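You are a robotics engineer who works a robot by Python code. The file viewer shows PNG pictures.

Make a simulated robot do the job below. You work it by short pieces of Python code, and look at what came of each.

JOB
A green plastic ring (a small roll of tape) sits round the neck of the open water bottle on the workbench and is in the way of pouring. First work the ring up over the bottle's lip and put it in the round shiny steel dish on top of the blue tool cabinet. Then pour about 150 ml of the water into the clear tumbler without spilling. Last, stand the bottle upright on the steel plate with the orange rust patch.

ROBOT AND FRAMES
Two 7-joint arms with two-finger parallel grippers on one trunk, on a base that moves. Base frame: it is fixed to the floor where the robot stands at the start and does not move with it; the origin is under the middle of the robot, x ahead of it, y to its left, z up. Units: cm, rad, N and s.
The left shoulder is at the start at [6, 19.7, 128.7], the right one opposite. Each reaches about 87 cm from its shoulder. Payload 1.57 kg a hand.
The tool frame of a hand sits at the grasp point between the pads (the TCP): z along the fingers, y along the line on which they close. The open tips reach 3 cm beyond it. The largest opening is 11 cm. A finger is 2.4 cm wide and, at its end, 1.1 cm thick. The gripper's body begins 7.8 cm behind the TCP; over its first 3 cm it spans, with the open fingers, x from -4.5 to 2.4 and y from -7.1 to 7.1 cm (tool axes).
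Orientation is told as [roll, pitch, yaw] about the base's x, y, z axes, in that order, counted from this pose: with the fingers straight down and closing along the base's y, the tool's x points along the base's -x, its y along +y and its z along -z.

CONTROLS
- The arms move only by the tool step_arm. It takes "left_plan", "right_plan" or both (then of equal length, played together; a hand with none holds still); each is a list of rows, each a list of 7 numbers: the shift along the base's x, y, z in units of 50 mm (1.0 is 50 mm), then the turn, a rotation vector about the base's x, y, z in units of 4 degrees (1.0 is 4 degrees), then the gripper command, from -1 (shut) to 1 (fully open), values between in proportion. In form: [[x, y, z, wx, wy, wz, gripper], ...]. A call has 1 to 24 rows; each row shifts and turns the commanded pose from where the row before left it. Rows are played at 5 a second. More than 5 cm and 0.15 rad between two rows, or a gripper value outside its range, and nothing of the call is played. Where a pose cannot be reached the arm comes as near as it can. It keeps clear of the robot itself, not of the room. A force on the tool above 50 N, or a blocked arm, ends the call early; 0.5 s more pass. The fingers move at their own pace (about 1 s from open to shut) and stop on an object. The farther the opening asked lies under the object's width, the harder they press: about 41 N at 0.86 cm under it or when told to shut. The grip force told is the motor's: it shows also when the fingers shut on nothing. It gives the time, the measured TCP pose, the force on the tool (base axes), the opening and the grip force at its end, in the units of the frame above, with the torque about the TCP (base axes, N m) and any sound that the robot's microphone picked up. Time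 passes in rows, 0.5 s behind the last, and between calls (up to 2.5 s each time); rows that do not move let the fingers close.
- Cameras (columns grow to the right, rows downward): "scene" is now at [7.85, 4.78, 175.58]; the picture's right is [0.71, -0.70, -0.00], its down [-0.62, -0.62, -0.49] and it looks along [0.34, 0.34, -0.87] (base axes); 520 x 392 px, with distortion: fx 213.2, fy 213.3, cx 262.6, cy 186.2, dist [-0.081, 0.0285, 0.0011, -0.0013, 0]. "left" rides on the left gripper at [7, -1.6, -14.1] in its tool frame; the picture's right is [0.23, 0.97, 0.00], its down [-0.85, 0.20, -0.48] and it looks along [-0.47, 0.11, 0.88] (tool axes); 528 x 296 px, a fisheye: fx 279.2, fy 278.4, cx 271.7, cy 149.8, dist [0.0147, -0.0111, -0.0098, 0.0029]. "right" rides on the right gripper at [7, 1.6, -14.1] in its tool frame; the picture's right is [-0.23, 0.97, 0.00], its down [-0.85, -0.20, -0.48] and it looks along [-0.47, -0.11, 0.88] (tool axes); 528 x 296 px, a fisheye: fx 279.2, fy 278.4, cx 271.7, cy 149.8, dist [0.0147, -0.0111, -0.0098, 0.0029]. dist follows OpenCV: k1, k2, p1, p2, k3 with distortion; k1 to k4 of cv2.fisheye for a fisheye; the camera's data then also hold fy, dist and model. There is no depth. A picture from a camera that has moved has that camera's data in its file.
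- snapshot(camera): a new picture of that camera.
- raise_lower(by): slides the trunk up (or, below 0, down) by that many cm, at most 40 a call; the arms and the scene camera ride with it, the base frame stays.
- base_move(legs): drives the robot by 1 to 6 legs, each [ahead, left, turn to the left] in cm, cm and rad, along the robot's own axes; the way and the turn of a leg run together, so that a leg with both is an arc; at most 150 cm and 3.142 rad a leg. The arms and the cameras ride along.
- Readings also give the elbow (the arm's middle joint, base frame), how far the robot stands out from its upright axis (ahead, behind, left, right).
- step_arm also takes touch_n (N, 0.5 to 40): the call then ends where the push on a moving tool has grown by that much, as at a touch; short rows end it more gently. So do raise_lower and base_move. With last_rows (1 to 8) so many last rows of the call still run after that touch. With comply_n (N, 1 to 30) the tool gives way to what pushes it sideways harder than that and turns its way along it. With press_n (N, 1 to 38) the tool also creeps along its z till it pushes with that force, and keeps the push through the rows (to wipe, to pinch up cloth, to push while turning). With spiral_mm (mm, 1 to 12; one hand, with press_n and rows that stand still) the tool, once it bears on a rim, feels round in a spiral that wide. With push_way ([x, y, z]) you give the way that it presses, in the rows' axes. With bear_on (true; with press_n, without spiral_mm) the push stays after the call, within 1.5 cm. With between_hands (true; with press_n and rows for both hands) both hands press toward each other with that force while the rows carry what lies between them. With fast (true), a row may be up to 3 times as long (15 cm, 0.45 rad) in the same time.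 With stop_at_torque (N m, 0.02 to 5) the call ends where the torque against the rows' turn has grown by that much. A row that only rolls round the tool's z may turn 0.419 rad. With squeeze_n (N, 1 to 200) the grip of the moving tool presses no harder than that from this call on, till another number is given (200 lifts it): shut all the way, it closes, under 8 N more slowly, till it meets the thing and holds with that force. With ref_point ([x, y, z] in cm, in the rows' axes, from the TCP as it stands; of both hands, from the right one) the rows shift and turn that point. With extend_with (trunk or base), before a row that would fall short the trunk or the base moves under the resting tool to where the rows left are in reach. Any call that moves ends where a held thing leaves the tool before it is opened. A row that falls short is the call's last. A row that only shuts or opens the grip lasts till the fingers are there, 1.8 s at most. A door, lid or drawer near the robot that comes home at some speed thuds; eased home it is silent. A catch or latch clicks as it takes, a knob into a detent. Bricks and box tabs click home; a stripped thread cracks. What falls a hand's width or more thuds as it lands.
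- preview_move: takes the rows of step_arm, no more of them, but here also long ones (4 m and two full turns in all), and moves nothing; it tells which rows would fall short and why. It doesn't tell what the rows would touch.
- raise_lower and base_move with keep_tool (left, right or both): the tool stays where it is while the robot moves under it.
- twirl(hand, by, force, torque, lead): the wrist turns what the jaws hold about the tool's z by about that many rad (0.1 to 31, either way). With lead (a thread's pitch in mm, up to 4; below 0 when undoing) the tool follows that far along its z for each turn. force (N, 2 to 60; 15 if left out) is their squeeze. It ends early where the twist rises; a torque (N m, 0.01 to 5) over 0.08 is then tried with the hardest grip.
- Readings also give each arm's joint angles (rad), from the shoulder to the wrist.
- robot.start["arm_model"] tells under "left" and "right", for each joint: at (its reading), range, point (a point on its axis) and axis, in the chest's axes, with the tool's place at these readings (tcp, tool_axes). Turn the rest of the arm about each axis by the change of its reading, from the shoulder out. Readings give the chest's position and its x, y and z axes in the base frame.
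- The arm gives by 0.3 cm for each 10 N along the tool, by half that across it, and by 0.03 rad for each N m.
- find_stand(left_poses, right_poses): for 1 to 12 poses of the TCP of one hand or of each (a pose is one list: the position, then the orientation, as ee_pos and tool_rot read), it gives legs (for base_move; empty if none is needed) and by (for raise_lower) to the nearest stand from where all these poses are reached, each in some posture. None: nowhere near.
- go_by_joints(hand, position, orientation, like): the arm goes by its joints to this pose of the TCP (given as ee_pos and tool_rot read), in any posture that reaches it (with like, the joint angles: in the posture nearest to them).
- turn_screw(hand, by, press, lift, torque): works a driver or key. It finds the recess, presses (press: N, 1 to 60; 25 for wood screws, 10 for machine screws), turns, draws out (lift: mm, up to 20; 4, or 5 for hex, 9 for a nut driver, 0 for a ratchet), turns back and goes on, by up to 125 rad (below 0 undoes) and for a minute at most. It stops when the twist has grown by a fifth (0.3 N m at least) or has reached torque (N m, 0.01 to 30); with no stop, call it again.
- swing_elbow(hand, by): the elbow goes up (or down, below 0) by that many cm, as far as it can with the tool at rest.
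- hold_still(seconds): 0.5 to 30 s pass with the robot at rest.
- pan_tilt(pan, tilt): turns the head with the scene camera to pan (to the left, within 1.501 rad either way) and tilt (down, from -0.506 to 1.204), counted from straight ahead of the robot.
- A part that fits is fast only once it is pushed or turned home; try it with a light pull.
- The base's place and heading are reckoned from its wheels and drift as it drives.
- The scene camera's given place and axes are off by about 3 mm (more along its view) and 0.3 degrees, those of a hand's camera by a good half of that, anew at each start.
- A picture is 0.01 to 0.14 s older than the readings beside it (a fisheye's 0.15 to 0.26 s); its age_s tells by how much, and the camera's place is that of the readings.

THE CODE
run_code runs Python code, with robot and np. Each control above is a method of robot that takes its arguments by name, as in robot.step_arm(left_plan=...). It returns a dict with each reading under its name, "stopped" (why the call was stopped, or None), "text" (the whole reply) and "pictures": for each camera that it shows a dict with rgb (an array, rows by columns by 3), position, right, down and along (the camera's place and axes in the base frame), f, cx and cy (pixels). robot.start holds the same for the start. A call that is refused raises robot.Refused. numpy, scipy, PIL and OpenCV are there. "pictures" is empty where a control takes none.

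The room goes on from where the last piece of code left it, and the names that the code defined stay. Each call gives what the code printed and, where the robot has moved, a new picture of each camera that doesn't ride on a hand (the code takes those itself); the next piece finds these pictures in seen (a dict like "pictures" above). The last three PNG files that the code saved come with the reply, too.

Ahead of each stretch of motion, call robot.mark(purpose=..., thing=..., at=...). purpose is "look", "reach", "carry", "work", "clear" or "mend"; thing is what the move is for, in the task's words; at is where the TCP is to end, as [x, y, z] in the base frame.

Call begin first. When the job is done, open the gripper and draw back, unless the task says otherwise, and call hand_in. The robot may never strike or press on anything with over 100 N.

Request:
begin()

```text
The code runs in /workdir/runs/start0.
t: 0.0
left_ee_pos: [41.75, 29.55, 131.17]
left_tool_rot: [0.0, 0.003, 0.0]
left_contact_force: [-0.8, 0.7, 0.3]
left_moment: [-0.04, 0.02, 0.0]
left_gripper_width: 11.0
left_finger_force: 0.1
left_joint angles: [0.236, 0.079, -0.035, 1.728, 0.003, 1.335, -0.271]
left_elbow: [11.68, 21.38, 159.43]
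right_ee_pos: [30.79, -4.74, 125.75]
right_tool_rot: [0.001, 0.002, 0.0]
right_contact_force: [0.1, 0.8, 0.2]
right_moment: [0.02, 0.0, 0.0]
right_gripper_width: 11.01
right_finger_force: 0.0
right_joint angles: [-0.251, -0.145, 0.267, 2.136, 0.042, 1.145, 0.497]
right_elbow: [4.5, -18.9, 159.88]
trunk travel left (down, up): [-78.2, 20.8]
robot x, y, heading: [0.22, 0.1, 0.003]
stands out: [46.3, 29.0, 36.7, 27.8]
chest position: [0.14, 0.05, 128.61]
chest axes: [[1.0, 0.0, -0.0013], [0.0, 1.0, -0.0007], [0.0013, 0.0007, 1.0]]
head pan, tilt: [0.789, 1.063]
at 0 s; pictures: scene
```

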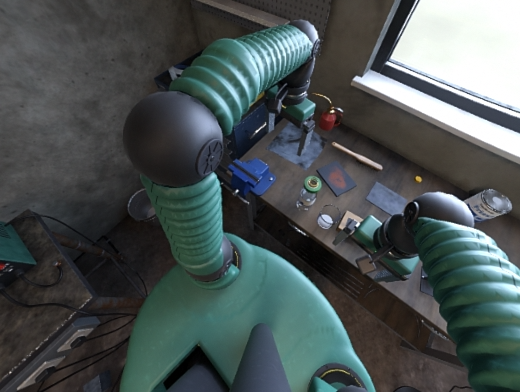

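```python
import cv2, json
from PIL import Image
print(robot.start.keys())
print(robot.start["arm_model"])
def save(p, name, s=2):
    im=Image.fromarray(p["rgb"]); im=im.resize((im.width*s, im.height*s), Image.LANCZOS); im.save(name)
P={}
for c in ["scene","left","right"]:
    r=robot.snapshot(camera=c); p=r["pictures"][c]; P[c]=p
    print({k:v for k,v in p.items() if k!="rgb"})
    save(p,c+"0.png",3 if c=="scene" else 2)
```

```text
dict_keys(['stopped', 'text', 't', 'left_ee_pos', 'left_tool_rot', 'left_contact_force', 'left_moment', 'left_gripper_width', 'left_finger_force', 'left_joint angles', 'left_elbow', 'right_ee_pos', 'right_tool_rot', 'right_contact_force', 'right_moment', 'right_gripper_width', 'right_finger_force', 'right_joint angles', 'right_elbow', 'trunk travel left (down, up)', 'robot x, y, heading', 'stands out', 'chest position', 'chest axes', 'head pan, tilt', 'pictures', 'arm_model'])
{'left': {'at': [0.23527, 0.07854, -0.03491, 1.72788, 0.00279, 1.335, -0.2707], 'range': [[-2.25147, 2.25147], [-0.31416, 2.70526], [-2.56563, 2.56563], [0.03491, 2.56563], [-2.86234, 2.86234], [-2.00713, 2.00713], [-3.00197, 3.00197]], 'point': [[5.85, 19.64, -9.88], [5.84, 19.63, 0.12], [6.54, 19.79, 9.41], [11.58, 21.12, 30.81], [21.65, 23.91, 31.97], [41.37, 29.38, 27.09], [41.38, 29.39, 20.09]], 'axis': [[-0.0013, -0.0007, 1.0], [-0.2331, 0.9724, 0.0004], [-0.0751, -0.0176, -0.997], [-0.2668, 0.9637, 0.0031], [-0.9372, -0.2602, 0.2321], [-0.2674, 0.9636, 0.0003], [-0.0015, -0.0008, 1.0]], 'slides': [False, False, False, False, False, False, False], 'tcp': [41.41, 29.4, 2.79], 'tool_axes': [[-1.0, 0.0, -0.0015], [0.0, 1.0, 0.0008], [0.0015, 0.0008, -1.0]]}, 'right': {'at': [-0.25098, -0.14399, 0.26721, 2.13628, 0.04171, 1.14441, 0.49829], 'range': [[-2.25147, 2.25147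], [-0.31416, 2.70526], [-2.56563, 2.56563], [0.03491, 2.56563], [-2.86234, 2.86234], [-2.00713, 2.00713], [-3.00197, 3.00197]], 'point': [[5.85, -19.8, -9.91], [5.84, -19.81, 0.09], [4.53, -20.15, 9.31], [4.53, -19.19, 31.32], [13.66, -14.05, 30.47], [30.5, -4.89, 21.8], [30.51, -4.88, 14.8]], 'axis': [[0.0013, 0.0007, -1.0], [-0.2484, 0.9687, 0.0004], [-0.1403, -0.0363, 0.9894], [-0.4926, 0.8694, -0.0379], [0.8004, 0.4355, -0.412], [-0.4779, 0.8784, 0.0001], [0.0015, 0.0009, -1.0]], 'slides': [False, False, False, False, False, False, False], 'tcp': [30.54, -4.87, -2.5], 'tool_axes': [[-1.0, 0.0, -0.0015], [0.0, 1.0, 0.0009], [0.0015, 0.0009, -1.0]]}}
{'position': array([  7.85,   4.78, 175.58]), 'right': array([ 7.097e-01, -7.045e-01, -4.000e-04]), 'down': array([-0.6161, -0.6204, -0.4853]), 'along': array([ 0.3416,  0.3447, -0.8743]), 'f': 213.2, 'cx': 262.6, 'cy': 186.2, 'fy': 213.3, 'dist': array([-0.081 ,  0.0285,  0.0011, -0.0013,  0.    ]), 'model': 'radial', 'age_s': 0.11}
{'position': array([ 34.77,  27.9 , 145.24]), 'right': array([-2.270e-01,  9.739e-01, -3.000e-04]), 'down': array([0.8564, 0.1997, 0.4761]), 'along': array([ 0.4637,  0.1079, -0.8794]), 'f': 279.2, 'cx': 271.7, 'cy': 149.8, 'fy': 278.4, 'dist': array([ 0.0147, -0.0111, -0.0098,  0.0029]), 'model': 'fisheye', 'age_s': 0.202}
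{'position': array([ 23.83,  -3.12, 139.88]), 'right': array([ 0.2267,  0.974 , -0.0022]), 'down': array([ 0.8563, -0.1982,  0.4768]), 'along': array([ 0.4639, -0.11  , -0.879 ]), 'f': 279.2, 'cx': 271.7, 'cy': 149.8, 'fy': 278.4, 'dist': array([ 0.0147, -0.0111, -0.0098,  0.0029]), 'model': 'fisheye', 'age_s': 0.156}
at 0 s; pictures: scene0.png, left0.png, right0.png
```

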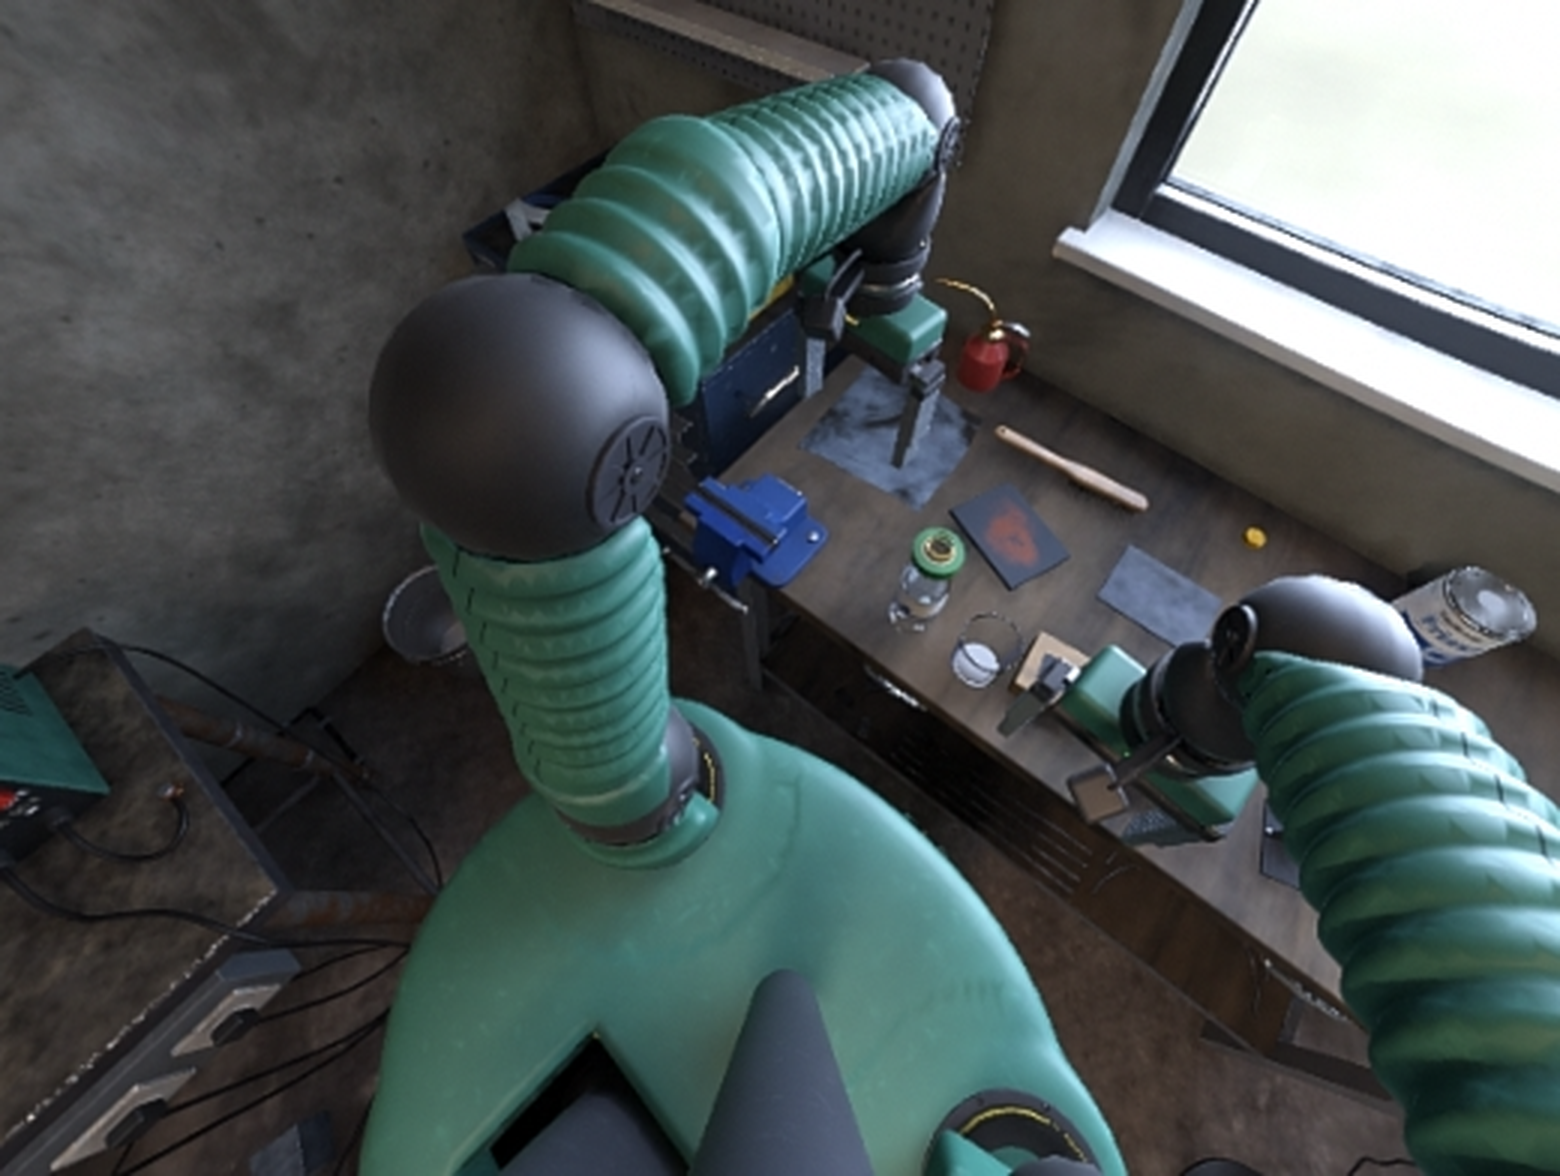

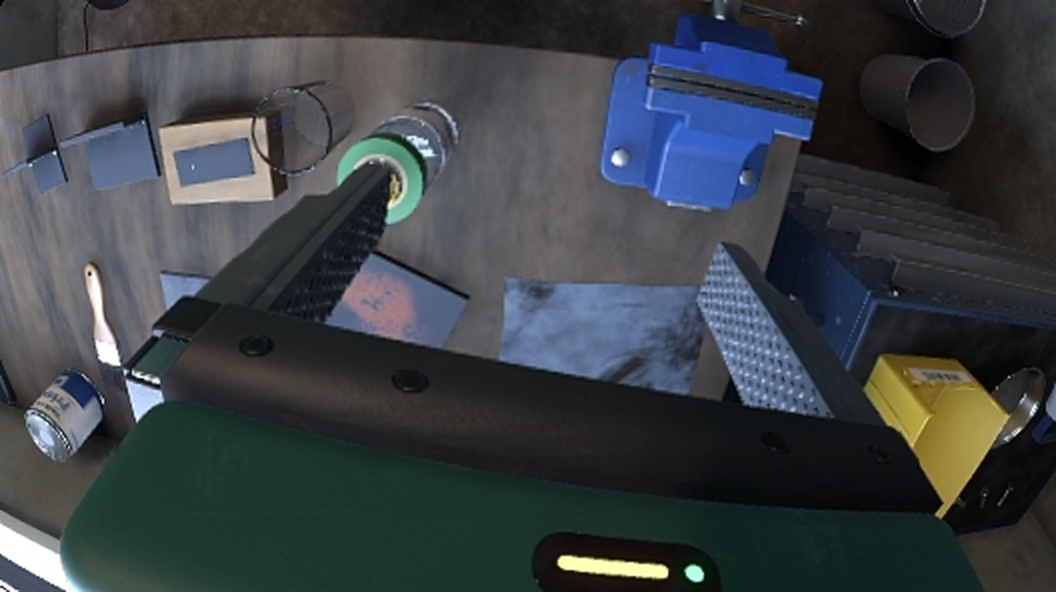

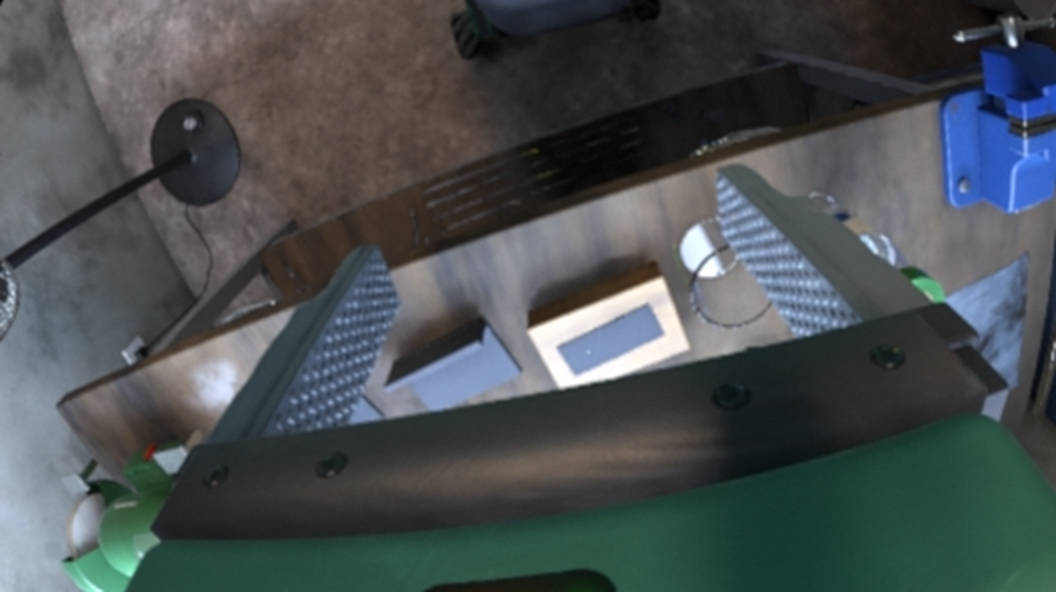

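```python
from PIL import ImageDraw
from scipy.spatial.transform import Rotation as R
def K(p): return np.array([[p["f"],0,p["cx"]],[0,p["fy"],p["cy"]],[0,0,1.]])
def ray(p,u,v):
    pt=np.array([[[u,v]]],float)
    if p["model"]=="fisheye": n=cv2.fisheye.undistortPoints(pt,K(p),np.array(p["dist"],float))[0,0]
    else: n=cv2.undistortPointsIter(pt,K(p),np.array(p["dist"],float),None,None,(3,100,1e-9))[0,0]
    d=n[0]*p["right"]+n[1]*p["down"]+p["along"]
    return np.array(p["position"],float), d/np.linalg.norm(d)
def proj(p,X):
    X=np.atleast_2d(np.array(X,float))-p["position"]
    C=np.stack([X@p["right"],X@p["down"],X@p["along"]],1)
    if p["model"]=="fisheye":
        r=np.hypot(C[:,0],C[:,1]); th=np.arctan2(r,C[:,2]); k=p["dist"]
        td=th*(1+k[0]*th**2+k[1]*th**4+k[2]*th**6+k[3]*th**8)
        return np.stack([p["f"]*td*C[:,0]/r+p["cx"],p["fy"]*td*C[:,1]/r+p["cy"]],1)
    return cv2.projectPoints(C,np.zeros(3),np.zeros(3),K(p),np.array(p["dist"],float))[0][:,0]
def onz(p,u,v,z):
    o,d=ray(p,u,v); return o+d*(z-o[2])/d[2]
def tri(*obs):
    A=np.zeros((3,3));b=np.zeros(3); rs=[ray(*o) for o in obs]
    for o,d in rs:
        M=np.eye(3)-np.outer(d,d);A+=M;b+=M@o
    X=np.linalg.solve(A,b)
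    return X.round(2),[round(float(np.linalg.norm(np.cross(X-o,d))),2) for o,d in rs]
def crop(p,box,name,s=8,grid=10,pts=None,gamma=1.0):
    x0,y0,x1,y1=box
    a=p["rgb"]
    if gamma!=1: a=(255*(a/255.)**gamma).astype(np.uint8)
    im=Image.fromarray(a).crop(box).resize(((x1-x0)*s,(y1-y0)*s),Image.BICUBIC)
    d=ImageDraw.Draw(im)
    if grid:
        for x in range((x0//grid+1)*grid,x1,grid):
            X=(x-x0+.5)*s; d.line([X,0,X,8],fill=(255,255,0)); d.text((X+2,8),str(x),fill=(255,255,0))
        for y in range((y0//grid+1)*grid,y1,grid):
            Y=(y-y0+.5)*s; d.line([0,Y,8,Y],fill=(255,255,0)); d.text((10,Y-4),str(y),fill=(255,255,0))
    if pts is not None:
        for u,v in pts:
            X=(u-x0+.5)*s;Y=(v-y0+.5)*s; d.ellipse([X-1.2,Y-1.2,X+1.2,Y+1.2],fill=(255,0,0))
    im.save(name)
crop(P["scene"],(280,145,380,245),"a.png",10)
crop(P["left"],(110,20,250,180),"b.png",7)
crop(P["right"],(320,60,528,200),"c.png",6)
```

```text
at 0 s; pictures: a.png, b.png, c.png
```

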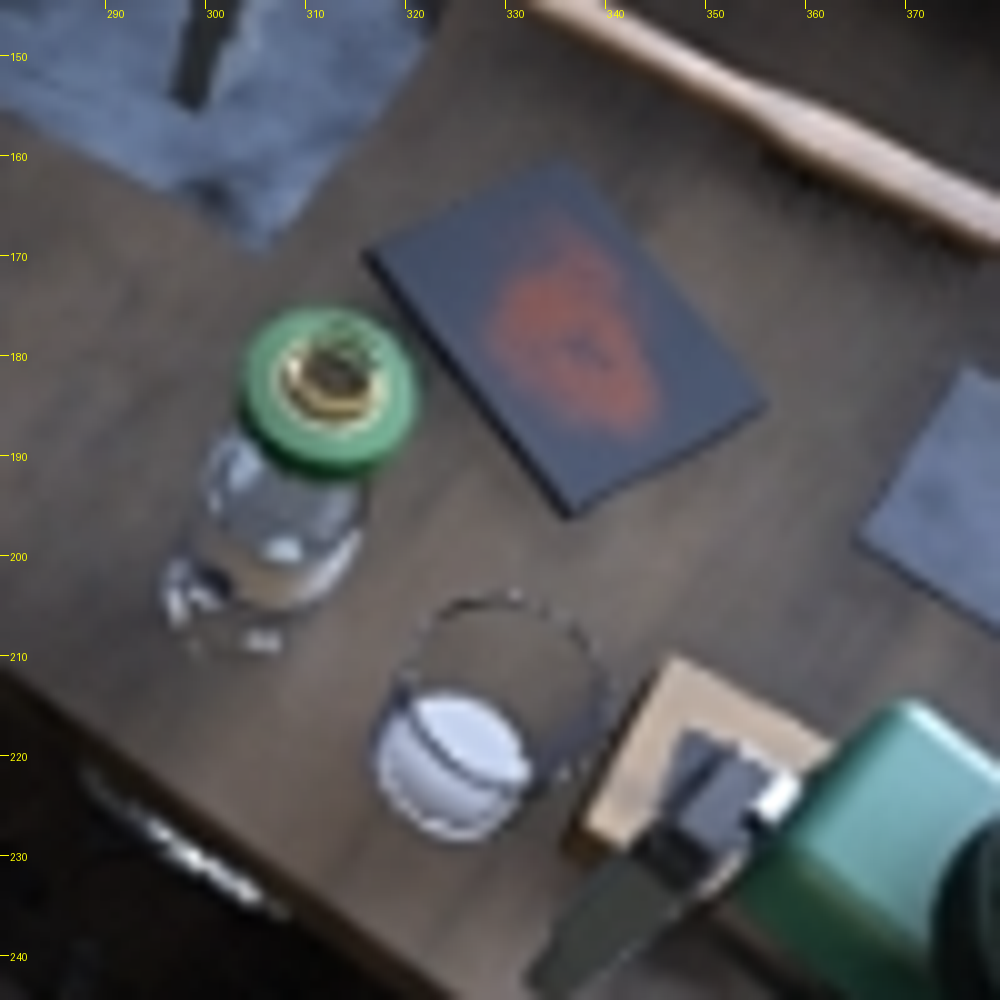

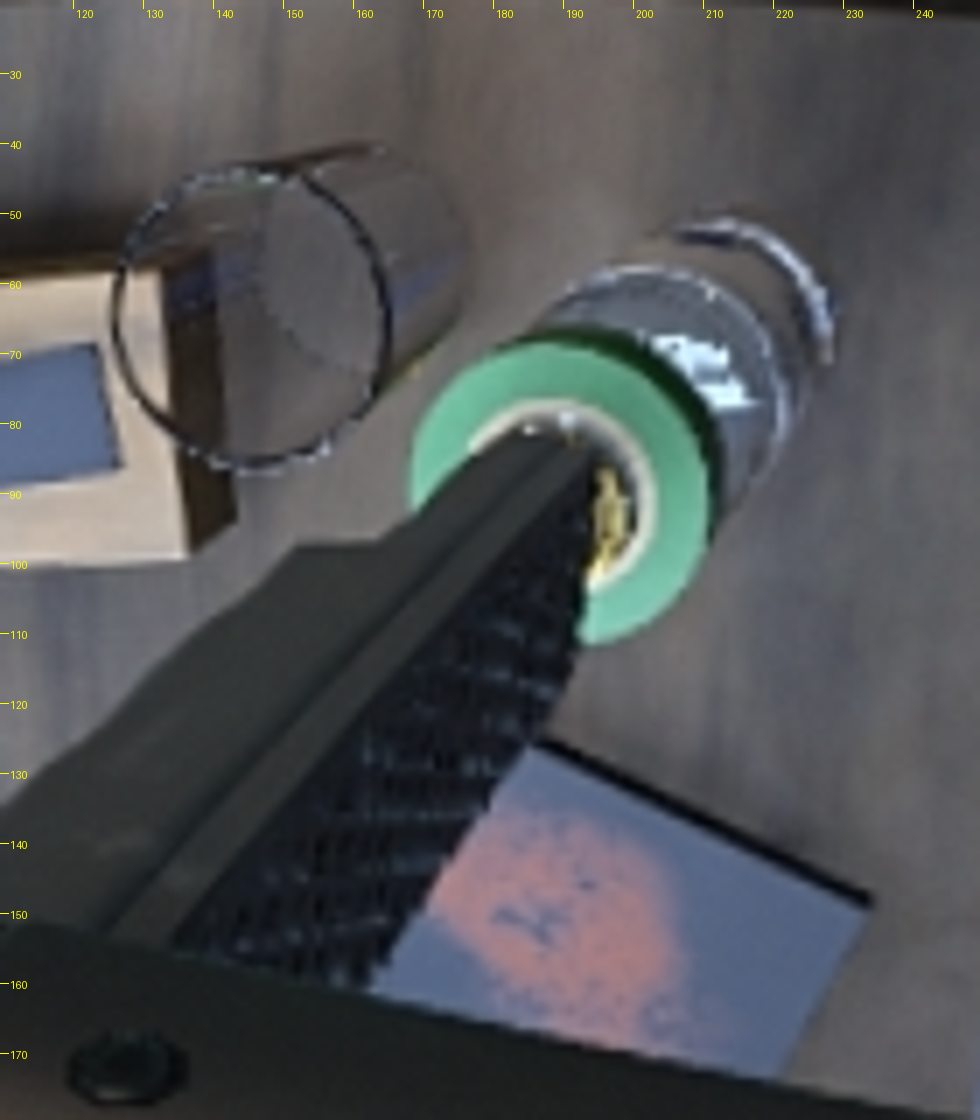

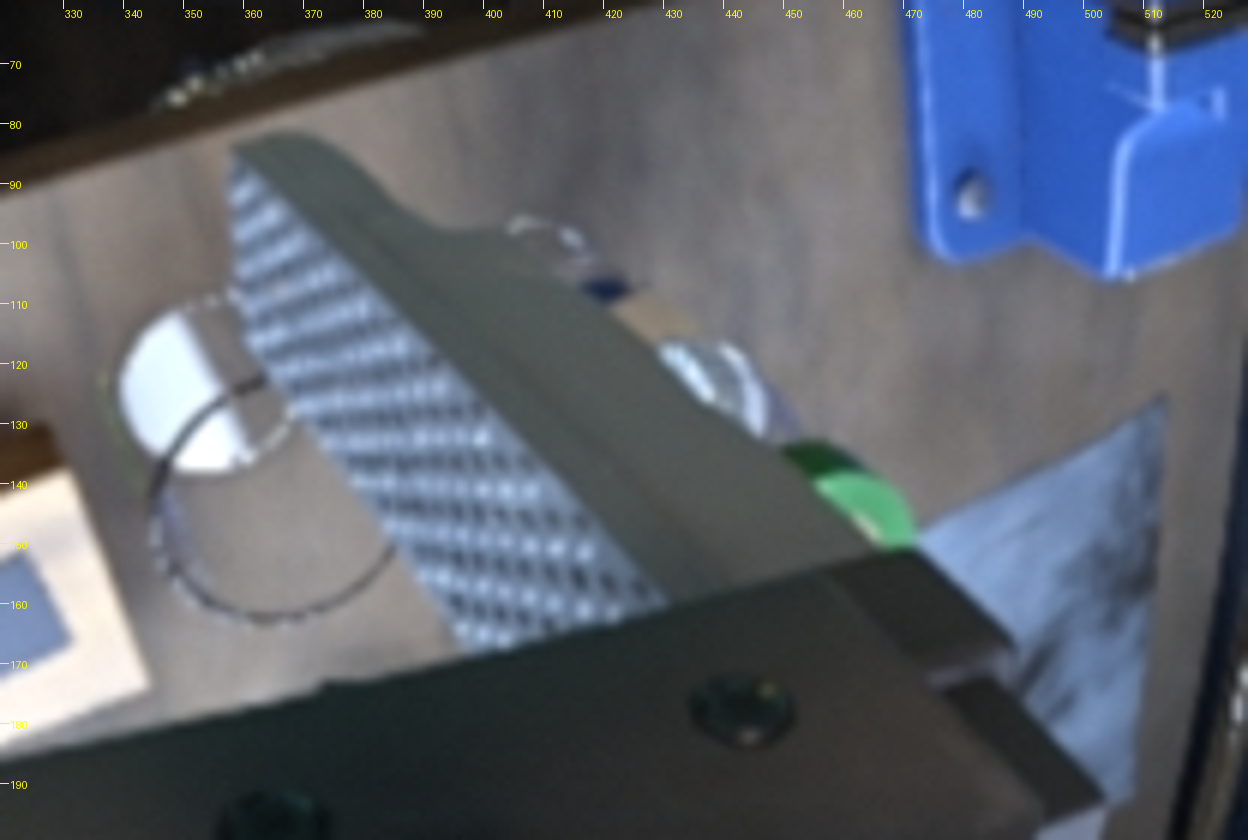

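```python
S,L,Rr=P["scene"],P["left"],P["right"]
print("plate corner",tri((S,316,169.6),(L,234.3,149.5)))
print("plate corner2",tri((S,336.5,195.7),(L,184,125)))
print("ring top c",tri((S,312.6,183),(L,189.3,90)))
print("tumbler rim",tri((S,329.8,214),(L,145.5,65),(Rr,366.5,142.5)))
print("tumbler base",tri((S,324.8,221),(L,162,56.5),(Rr,354.5,123.5)))
print("block corner",tri((S,346.7,210),(L,136.5,99),(Rr,344.5,174)))
print("vice bolt",tri((S,271.2,178.8),(L,310,78.5),(Rr,481.5,92)))
print("cloth corner",tri((S,266.5,148.5),(L,252.3,138.5),(Rr,513.5,125)))
crop(L,(400,110,528,280),"b.png",7,gamma=0.7)
crop(S,(140,20,340,200),"a.png",6,gamma=0.7)
```

```text
plate corner (array([64.9 , 26.45, 91.61]), [0.06, 0.06])
plate corner2 (array([66.54, 12.17, 81.73]), [0.21, 0.21])
ring top c (array([ 47.33,  19.19, 109.32]), [0.13, 0.13])
tumbler rim (array([47.69,  7.91, 98.81]), [0.05, 0.05, 0.09])
tumbler base (array([47.68,  7.92, 90.72]), [0.12, 0.15, 0.04])
block corner (array([56.66,  4.17, 93.95]), [0.05, 0.16, 0.11])
vice bolt (array([45.66, 37.88, 92.19]), [0.37, 0.19, 0.27])
cloth corner (array([ 45.19,  32.4 , 114.19]), [6.46, 5.62, 4.7])
at 0 s; pictures: b.png, a.png
```

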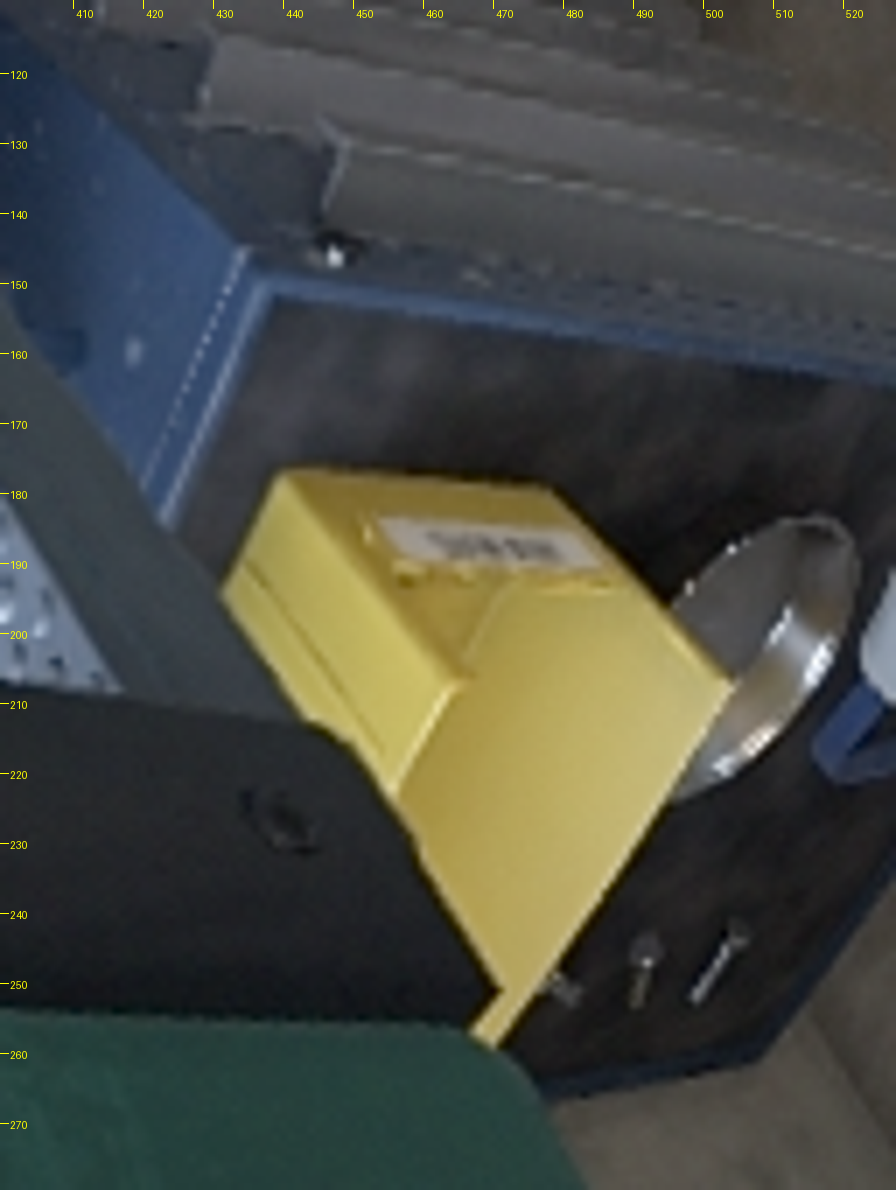

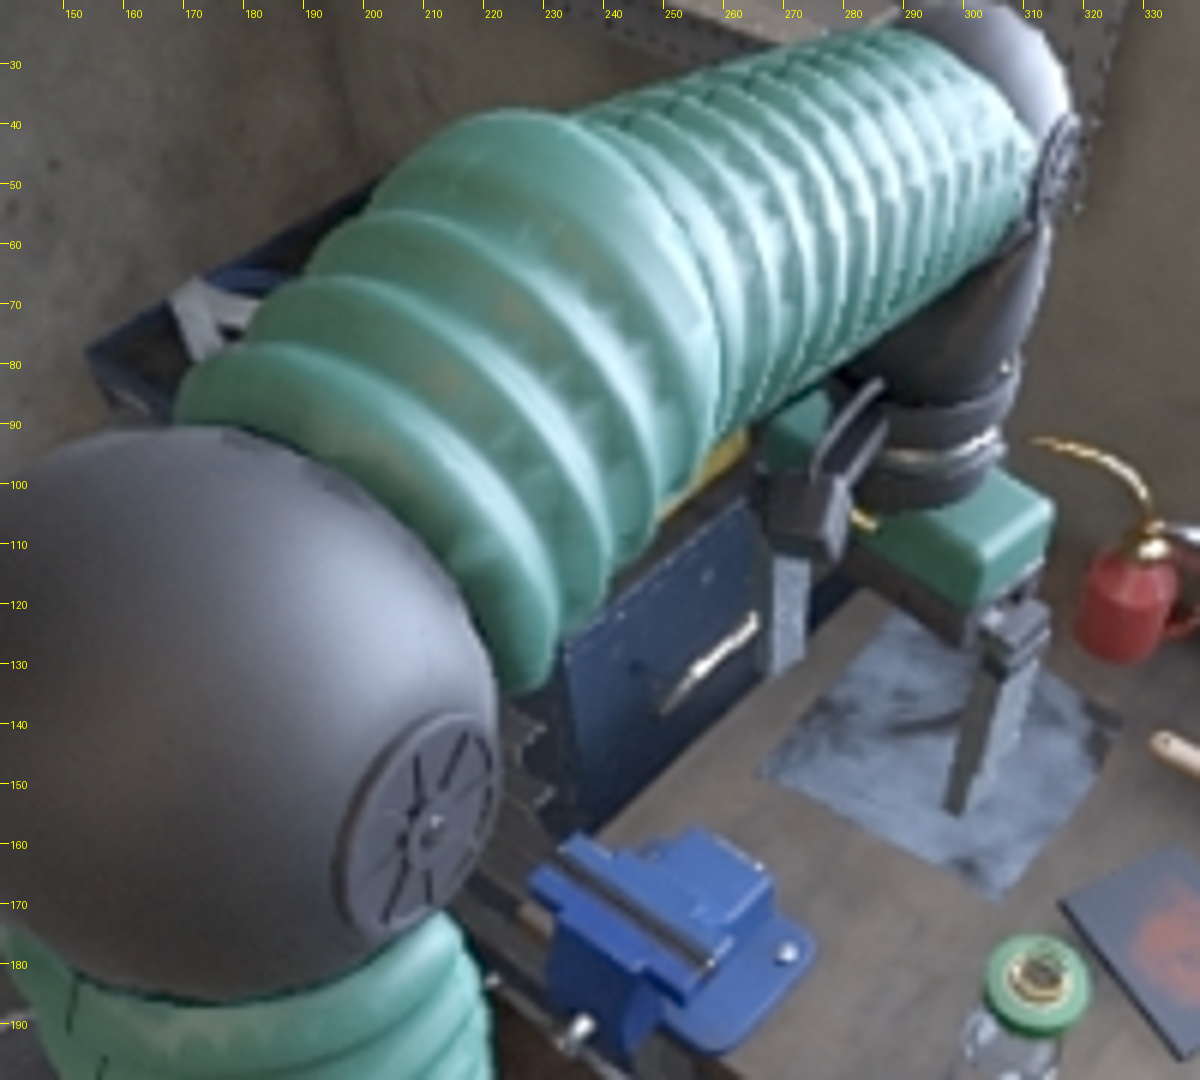

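```python
print("cab corner",tri((S,233.5,127),(L,434,145)))
print("cloth corner",tri((S,305.5,169.5),(L,252.3,138.5)))
print("cloth corner",tri((S,265.5,148.5),(Rr,513.5,125)))
for z in (98,100,102,104):
    print(z,"dish",[onz(L,u,v,z).round(1) for u,v in [(516,183.5),(522,191),(516,205),(497,224),(497,195),(505,203)]])
print("plate",[onz(S,u,v,91.4).round(1) for u,v in [(316,169.6),(336.5,195.7),(356.3,184.7),(335.5,160)]])
print("bench edge",[onz(S,u,v,90.5).round(1) for u,v in [(280,211),(325,244)]])
print("ring",[onz(S,u,v,109.3).round(1) for u,v in [(304,183),(321.5,183),(312.6,175.2),(312.6,190.8)]])
print("ring",[onz(L,u,v,109.3).round(1) for u,v in [(168.3,89),(210.5,91),(189,68),(194,111.5)]])
print("tumb",[onz(L,u,v,98.8).round(1) for u,v in [(125.7,65),(165.3,65),(145,43.5),(146,86)]])
print("vice",tri((S,254.5,157),(L,382,77)), tri((S,227.5,165.5),(L,411,40)))
print("block",[onz(L,u,v,94).round(1) for u,v in [(136.5,99),(132.5,57.5),(79,64),(86,102)]])
```

```text
cab corner (array([ 50.09,  66.55, 100.17]), [0.81, 0.81])
cloth corner (array([60.95, 29.78, 92.34]), [0.01, 0.01])
cloth corner (array([57.19, 52.79, 90.49]), [0.33, 0.33])
98 dish [array([ 54.4, 105.4,  98. ]), array([ 56.3, 111.5,  98. ]), array([ 61.5, 113.2,  98. ]), array([ 69.6, 109.5,  98. ]), array([59.4, 99.2, 98. ]), array([ 61.5, 106. ,  98. ])]
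100 dish [array([ 53.6, 102.1, 100. ]), array([ 55.4, 108. , 100. ]), array([ 60.4, 109.6, 100. ]), array([ 68.1, 106.1, 100. ]), array([ 58.4,  96.2, 100. ]), array([ 60.4, 102.7, 100. ])]
102 dish [array([ 52.8,  98.9, 102. ]), array([ 54.5, 104.4, 102. ]), array([ 59.2, 106. , 102. ]), array([ 66.7, 102.6, 102. ]), array([ 57.3,  93.2, 102. ]), array([ 59.2,  99.4, 102. ])]
104 dish [array([ 51.9,  95.6, 104. ]), array([ 53.6, 100.9, 104. ]), array([ 58.1, 102.4, 104. ]), array([ 65.2,  99.2, 104. ]), array([ 56.3,  90.2, 104. ]), array([ 58.1,  96.1, 104. ])]
plate [array([65.1, 26.5, 91.4]), array([60.7, 11.4, 91.4]), array([72. ,  8.1, 91.4]), array([76.5, 23.2, 91.4])]
bench edge [array([37.8, 24.4, 90.5]), array([40.2,  1.9, 90.5])]
ring [array([ 45.2,  21.3, 109.3]), array([ 49.8,  16.9, 109.3]), array([ 50.1,  21.2, 109.3]), array([ 45. ,  17.2, 109.3])]
ring [array([ 47.6,  16.2, 109.3]), array([ 46.8,  22.2, 109.3]), array([ 44.2,  18.8, 109.3]), array([ 50.2,  20.3, 109.3])]
tumb [array([48.2,  3.8, 98.8]), array([47.1, 11.8, 98.8]), array([43.8,  7.4, 98.8]), array([51.6,  8.3, 98.8])]
vice (array([ 39.09,  41.88, 112.2 ]), [1.15, 1.15]) (array([ 32.57,  49.92, 103.75]), [0.13, 0.13])
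block [array([56.5,  4.3, 94. ]), array([47.8,  2.8, 94. ]), array([ 50.7, -10.9,  94. ]), array([59.4, -9. , 94. ])]
at 0 s; pictures: none, as the robot has not moved
```

```python
for z in (70,80,90):
    print(z,"weld table",[onz(S,u,v,z).round(1) for u,v in [(91.7,296.7),(28.3,209),(0,378)]])
print("table foot",onz(S,127,262,0).round(1), onz(S,146,298,15).round(1))
print("bucket",tri((S,144,205),(L,470,50)),tri((S,144,205),(L,475,0)))
for z in (0,25,30): print(z,onz(S,144,205,z).round(1),onz(L,470,52,z).round(1),onz(L,445,42,z).round(1),onz(L,475,2,z).round(1))
print("vice handle",tri((S,236,191),(L,362,3),(Rr,505,13)),tri((S,248,203),(Rr,479,18.5)),tri((S,221.5,183),(L,401,10)))
print("wheels",onz(Rr,233,22,4).round(1),onz(Rr,323,5,4).round(1))
print("bench leg foot",onz(S,251,229,0).round(1))
crop(S,(0,130,300,392),"a.png",4,grid=20,gamma=0.55)
crop(L,(300,0,528,170),"b.png",5,grid=20,gamma=0.55)
crop(Rr,(0,0,528,200),"c.png",3,grid=20,gamma=0.6)
```

```text
70 weld table [array([-47. ,  60.5,  70. ]), array([-54.8, 129.1,  70. ]), array([-81.5,  57.7,  70. ])]
80 weld table [array([-41.8,  55.2,  80. ]), array([-48.8, 117.3,  80. ]), array([-73.1,  52.7,  80. ])]
90 weld table [array([-36.6,  49.9,  90. ]), array([-42.9, 105.6,  90. ]), array([-64.6,  47.7,  90. ])]
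table foot [-50.8 101.6   0. ] [-47.9  62.2  15. ]
bucket (array([ 32.03, -51.68, 246.46]), [15.08, 15.08]) (array([-14.98, 140.66,  -3.28]), [1.2, 1.2])
0 [-14.5 136.7   0. ] [ 18.2 147.5   0. ] [ 19.9 126.7   0. ] [-12.8 140.    0. ]
25 [-11.4 117.9  25. ] [ 21.  126.9  25. ] [ 22.4 109.7  25. ] [ -4.6 120.7  25. ]
30 [-10.7 114.2  30. ] [ 21.6 122.8  30. ] [ 23.  106.3  30. ] [ -3.  116.9  30. ]
vice handle (array([28.77, 42.57, 95.57]), [0.68, 0.2, 0.83]) (array([29.3 , 35.13, 94.92]), [0.16, 0.16]) (array([27.53, 50.09, 95.68]), [0.12, 0.12])
wheels [ 24.4 -22.3   4. ] [25.6 20.8  4. ]
bench leg foot [40.2 51.4  0. ]
at 0 s; pictures: a.png, b.png, c.png
```

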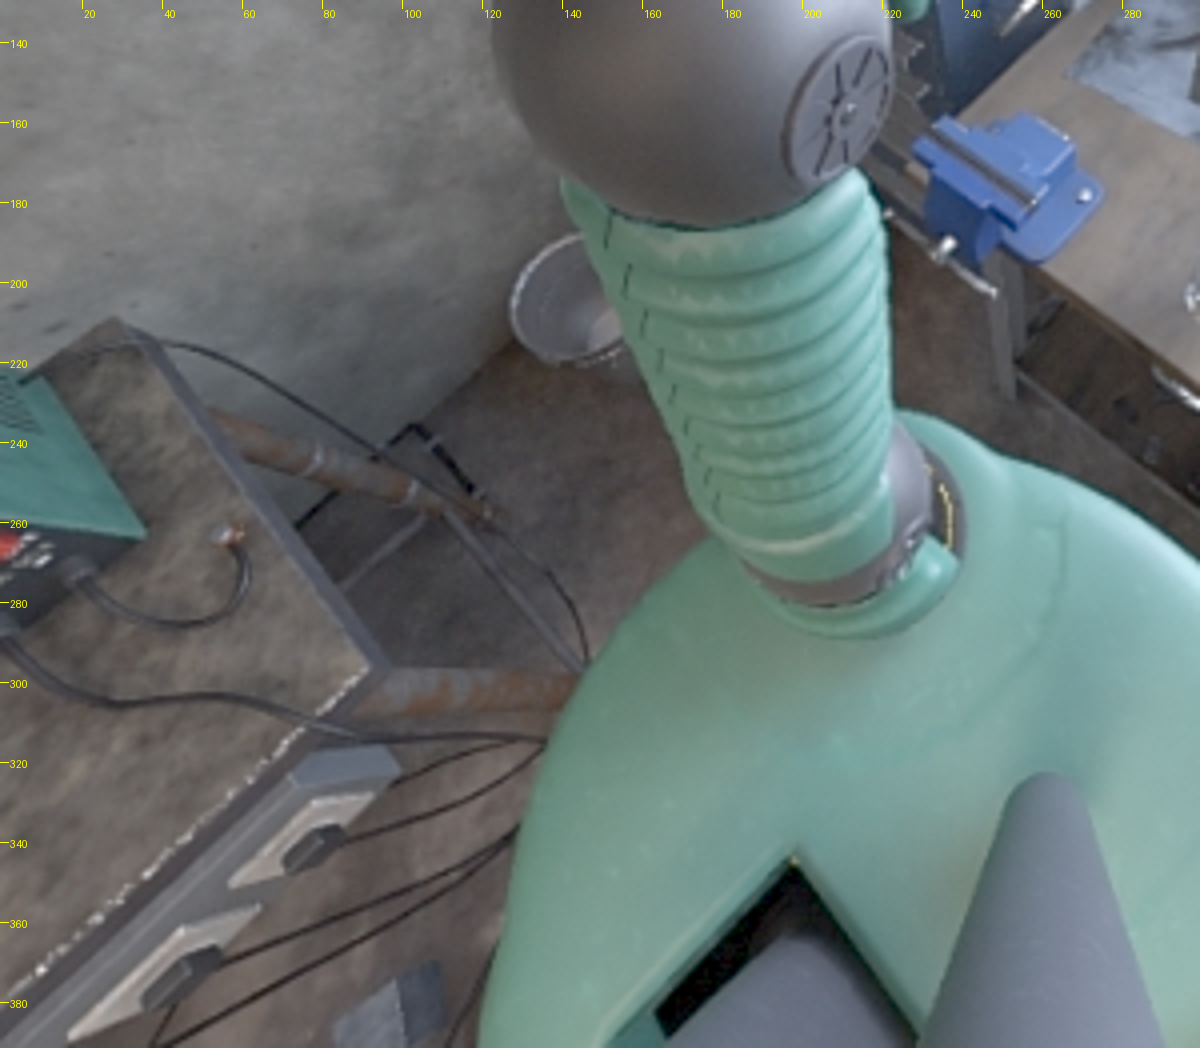

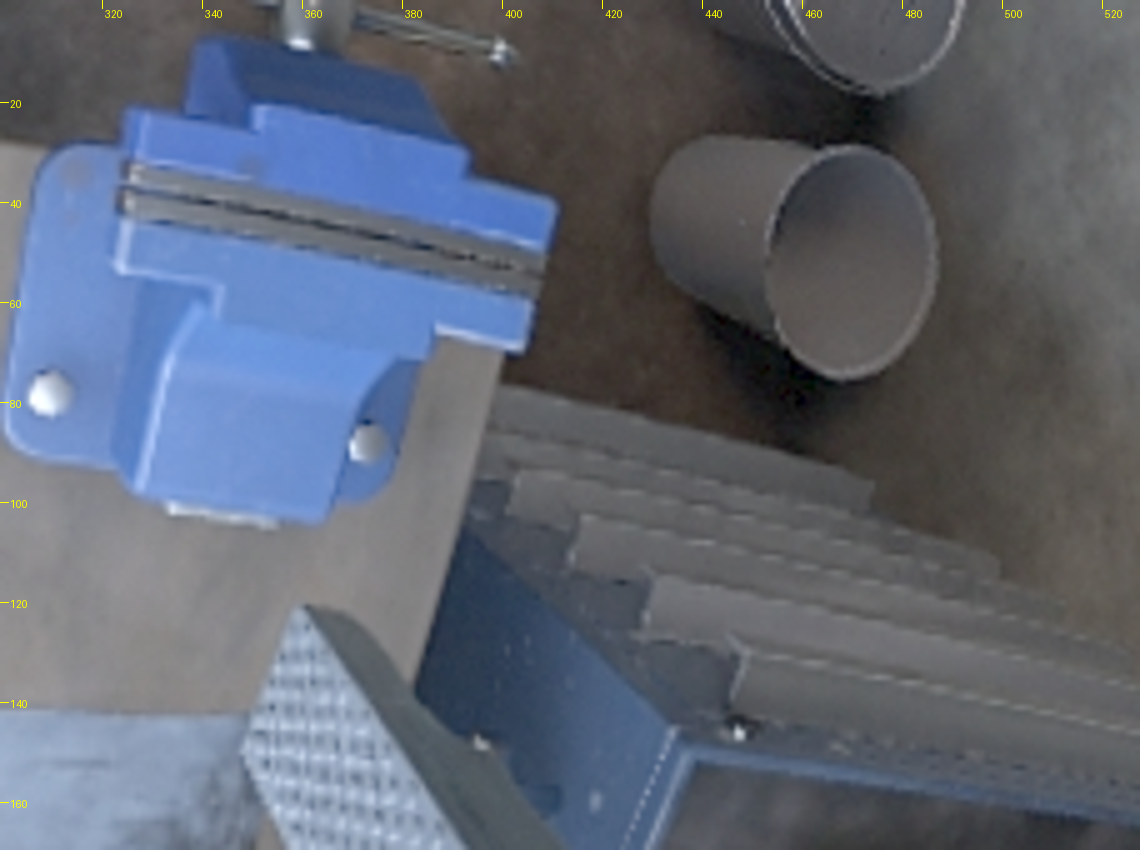

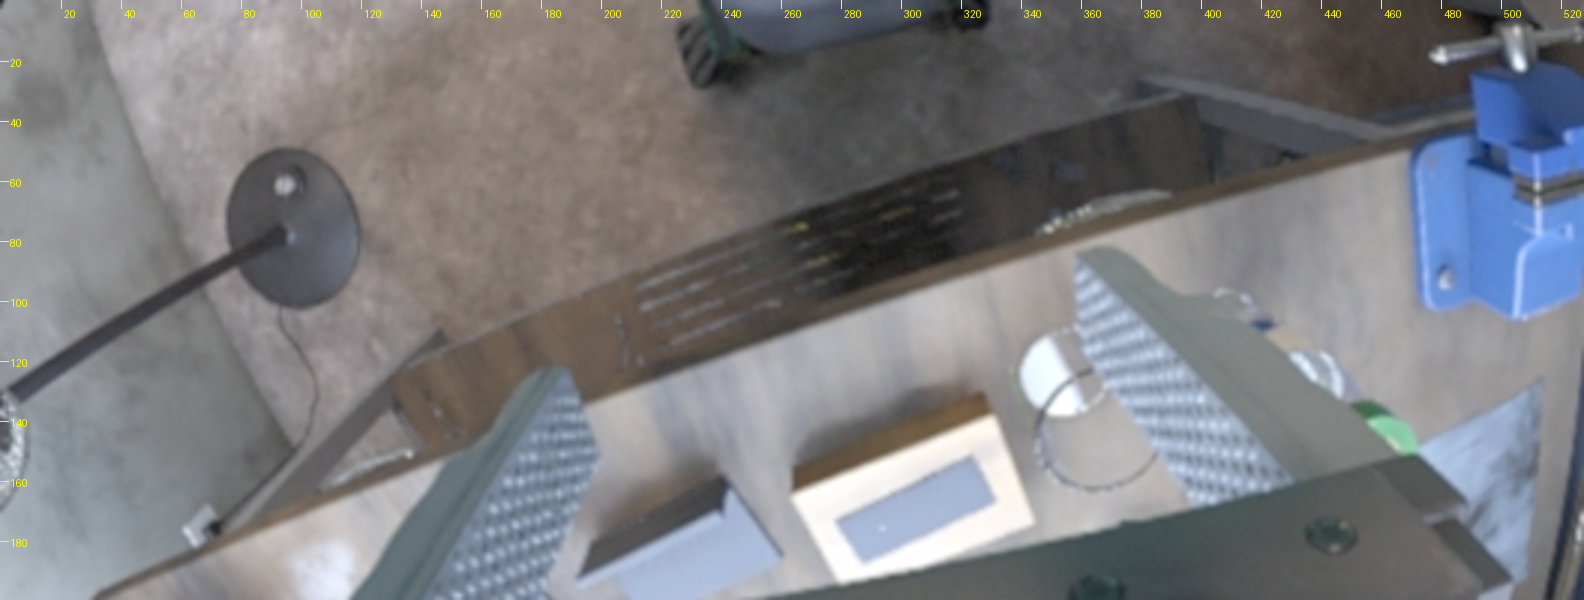

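```python
from scipy.optimize import least_squares
AM=robot.start["arm_model"]
R0=np.diag([-1.,1,-1])
def rot(rpy): return R.from_euler("xyz",rpy).as_matrix()@R0
def rpy(M): return R.from_matrix(M@R0.T).as_euler("xyz")
def fk(h,q):
    m=AM[h]; Rm=np.eye(3); t=np.zeros(3); pts=[]
    for i in range(7):
        a=np.array(m["axis"][i]); a=a/np.linalg.norm(a); p=np.array(m["point"][i])
        pts.append(Rm@p+t)
        Ri=R.from_rotvec(a*(q[i]-m["at"][i])).as_matrix()
        t=Rm@(p-Ri@p)+t; Rm=Rm@Ri
    return Rm@np.array(m["tcp"])+t, Rm@np.array(m["tool_axes"]).T, np.array(pts)
def ik(h,pos,M,chest,q0,w=0.3):
    lo,hi=np.array(AM[h]["range"]).T
    q0=np.clip(q0,lo+1e-3,hi-1e-3)
    def f(q):
        p,Rm,_=fk(h,q)
        return np.r_[p+chest-pos,30*R.from_matrix(Rm@M.T).as_rotvec(),w*(q-q0)]
    s=least_squares(f,q0,bounds=(lo,hi))
    return s.x,np.linalg.norm(s.fun[:6]),min((s.x-lo).min(),(hi-s.x).min()),fk(h,s.x)[2]+chest
def track(h,poses,chest,q0,n=8):
    q=np.array(q0); p0,M0,_=fk(h,q); p0=p0+chest
    for p,M in poses:
        rv=R.from_matrix(M@M0.T).as_rotvec(); worst=0
        for s in np.linspace(0,1,n+1)[1:]:
            q,e,m,pts=ik(h,p0+(np.array(p)-p0)*s,R.from_rotvec(rv*s).as_matrix()@M0,chest,q); worst=max(worst,e)
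        print("  ",np.round(p,1),q.round(2),"err %.2f margin %.2f"%(worst,m),"elbow",pts[3].round(0),"wrist",pts[5].round(0))
        p0,M0=np.array(p),M
    return q
d=np.radians
for cz in (128.6,115):
  for pitch,yaw in ((60,0),(75,0),(75,30),(90,30)):
    chest=np.array([0,42,cz]); print(cz,pitch,yaw)
    M=rot([0,-d(pitch),d(yaw)]); ax=np.array([np.cos(d(yaw)),np.sin(d(yaw)),0]); side=np.array([-ax[1],ax[0],0])
    Mp=R.from_rotvec(ax*d(95)).as_matrix()@M
    track("right",[(np.array([47.3,19.2,99])-8*M[:,2],M),([47.3,19.2,99],M),(np.array([47.7,7.9,104])+13*side,Mp),([68.6,17.3,100],M)],chest,AM["right"]["at"],5)
```

```text
128.6 60 0
   [ 40.4  19.2 103. ] [ 2.25  2.33  0.88  2.57 -2.86  0.92  0.44] err 8.39 margin 0.00 elbow [ -5.   4. 106.] wrist [ 23.  15. 113.]
   [47.3 19.2 99. ] [ 2.25  2.58  0.9   2.46 -2.86  1.03  0.26] err 4.28 margin 0.00 elbow [ -1.   9. 101.] wrist [ 27.  16. 112.]
   [ 47.7  20.9 104. ] [ 2.25  2.39  0.9   2.15 -1.02  0.35  0.1 ] err 0.02 margin 0.00 elbow [ -4.   5. 104.] wrist [ 27.   9. 103.]
   [ 68.6  17.3 100. ] [ 1.08  2.12  1.54  1.75 -2.86  0.86  0.91] err 0.57 margin 0.00 elbow [ 21.   1. 112.] wrist [ 48.  17. 113.]
128.6 75 0
   [ 39.6  19.2 101.1] [ 0.03  1.31  0.21  2.57 -2.86  2.01  3.  ] err 9.16 margin 0.00 elbow [ 37.  22. 133.] wrist [ 19.  27. 108.]
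   [47.3 19.2 99. ] [-0.    1.26  0.17  2.39 -2.86  1.8   3.  ] err 6.68 margin 0.00 elbow [ 36.  23. 135.] wrist [ 25.  27. 107.]
   [ 47.7  20.9 104. ] [ 2.25  2.37  0.78  2.26 -2.86  0.06  1.89] err 14.07 margin 0.00 elbow [ -5.   5. 105.] wrist [ 25.  13. 104.]
   [ 68.6  17.3 100. ] [ 1.11  2.71  1.96  1.71 -2.86  0.57  0.16] err 2.68 margin 0.00 elbow [ 15.  11. 101.] wrist [ 46.  14. 107.]
128.6 75 30
   [ 40.6  15.3 101.1] [ 0.07  1.36 -0.65  2.29  2.24  2.01 -3.  ] err 7.12 margin 0.00 elbow [ 37.  18. 133.] wrist [ 23.   3. 109.]
   [47.3 19.2 99. ] [-0.03  1.39 -0.52  2.19  2.45  1.93 -2.98] err 2.06 margin 0.02 elbow [ 37.  21. 131.] wrist [ 27.   7. 105.]
   [ 41.2  19.2 104. ] [ 0.4   1.35 -0.36  2.1   1.77  2.01 -1.68] err 0.00 margin 0.00 elbow [ 34.   9. 132.] wrist [ 24.   2. 103.]
   [ 68.6  17.3 100. ] [ 0.03  1.38 -0.47  1.47  2.43  1.35 -2.57] err 0.00 margin 0.43 elbow [ 37.  20. 132.] wrist [ 48.   6. 106.]
128.6 90 30
   [40.4 15.2 99. ] [ 0.32  1.46 -0.46  2.    2.13  2.01 -3.  ] err 8.34 margin 0.00 elbow [ 35.  11. 129.] wrist [ 25.   0. 102.]
   [47.3 19.2 99. ] [ 0.12  1.47 -0.4   1.99  2.4   2.01 -3.  ] err 6.45 margin 0.00 elbow [ 37.  17. 129.] wrist [ 29.   6. 100.]
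   [ 41.2  19.2 104. ] [ 0.53  1.33 -0.2   2.28  1.93  1.94 -1.83] err 0.00 margin 0.07 elbow [ 32.   6. 133.] wrist [ 20.   7. 104.]
   [ 68.6  17.3 100. ] [ 0.2   1.51 -0.27  1.31  2.43  1.5  -2.73] err 0.00 margin 0.27 elbow [ 36.  15. 127.] wrist [ 48.   5. 100.]
115 60 0
   [ 40.4  19.2 103. ] [ 0.37  0.1   0.08  2.57 -0.66 -0.47  0.4 ] err 9.29 margin 0.00 elbow [ 12.  20. 146.] wrist [ 29.  15. 120.]
   [47.3 19.2 99. ] [ 0.6   0.5   0.46  2.57 -0.08 -0.86 -0.23] err 8.27 margin 0.00 elbow [ 21.  14. 141.] wrist [ 30.  18. 111.]
   [ 47.7  20.9 104. ] [ 1.37  1.08  0.75  2.45 -1.3  -1.02  1.29] err 2.34 margin 0.11 elbow [ 14.  -5. 128.] wrist [ 27.   9. 103.]
   [ 68.6  17.3 100. ] [ 0.21  0.7   0.11  1.89 -0.15 -0.49  0.  ] err 0.01 margin 0.68 elbow [ 28.  18. 137.] wrist [ 48.  17. 112.]
115 75 0
   [ 39.6  19.2 101.1] [ 0.05  1.12  0.24  2.57 -2.86  2.01  3.  ] err 11.82 margin 0.00 elbow [ 35.  22. 126.] wrist [22. 27. 98.]
   [47.3 19.2 99. ] [ 0.04  0.78  0.2   2.57 -2.86  1.54  3.  ] err 10.73 margin 0.00 elbow [ 30.  22. 135.] wrist [ 27.  26. 104.]
   [ 47.7  20.9 104. ] [ 2.25  2.54  1.04  2.57 -2.57  0.53  1.7 ] err 8.71 margin 0.00 elbow [-2.  8. 88.] wrist [ 25.  14. 103.]
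   [ 68.6  17.3 100. ] [ 0.97  2.5   2.12  1.94 -2.86  0.95  0.35] err 1.76 margin 0.00 elbow [20.  7. 91.] wrist [ 45.  15. 107.]
115 75 30
   [ 40.6  15.3 101.1] [-1.72 -0.31 -2.57  2.57  1.55  0.98 -2.8 ] err 6.68 margin 0.00 elbow [ 10.  10. 144.] wrist [ 22.   4. 116.]
   [47.3 19.2 99. ] [-2.04 -0.31 -2.57  2.57  1.94  0.86 -2.91] err 8.48 margin 0.00 elbow [ 13.  12. 144.] wrist [ 27.   9. 116.]
   [ 41.2  19.2 104. ] [-1.77 -0.31 -2.57  2.57  1.47  1.24 -1.16] err 9.80 margin 0.00 elbow [ 10.  10. 144.] wrist [ 22.   4. 116.]
   [ 68.6  17.3 100. ] [-2.25 -0.31 -2.54  2.23  2.03  0.58 -2.67] err 17.39 margin 0.00 elbow [ 15.  14. 144.] wrist [ 37.  11. 122.]
115 90 30
   [40.4 15.2 99. ] [ 0.25  0.99 -0.61  2.4   1.95  2.01 -3.  ] err 8.14 margin 0.00 elbow [ 32.  13. 130.] wrist [ 22.   2. 103.]
   [47.3 19.2 99. ] [ 0.08  1.04 -0.51  2.36  2.24  2.01 -3.  ] err 4.14 margin 0.00 elbow [ 34.  18. 128.] wrist [ 27.   7. 100.]
   [ 41.2  19.2 104. ] [ 0.39  0.85 -0.39  2.57  1.89  1.93 -1.6 ] err 0.62 margin 0.00 elbow [ 29.  11. 133.] wrist [ 21.   6. 104.]
   [ 68.6  17.3 100. ] [ 0.05  1.15 -0.44  1.64  2.45  1.54 -2.59] err 0.00 margin 0.42 elbow [ 35.  19. 125.] wrist [ 48.   5. 100.]
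at 0 s; pictures: none, as the robot has not moved
```

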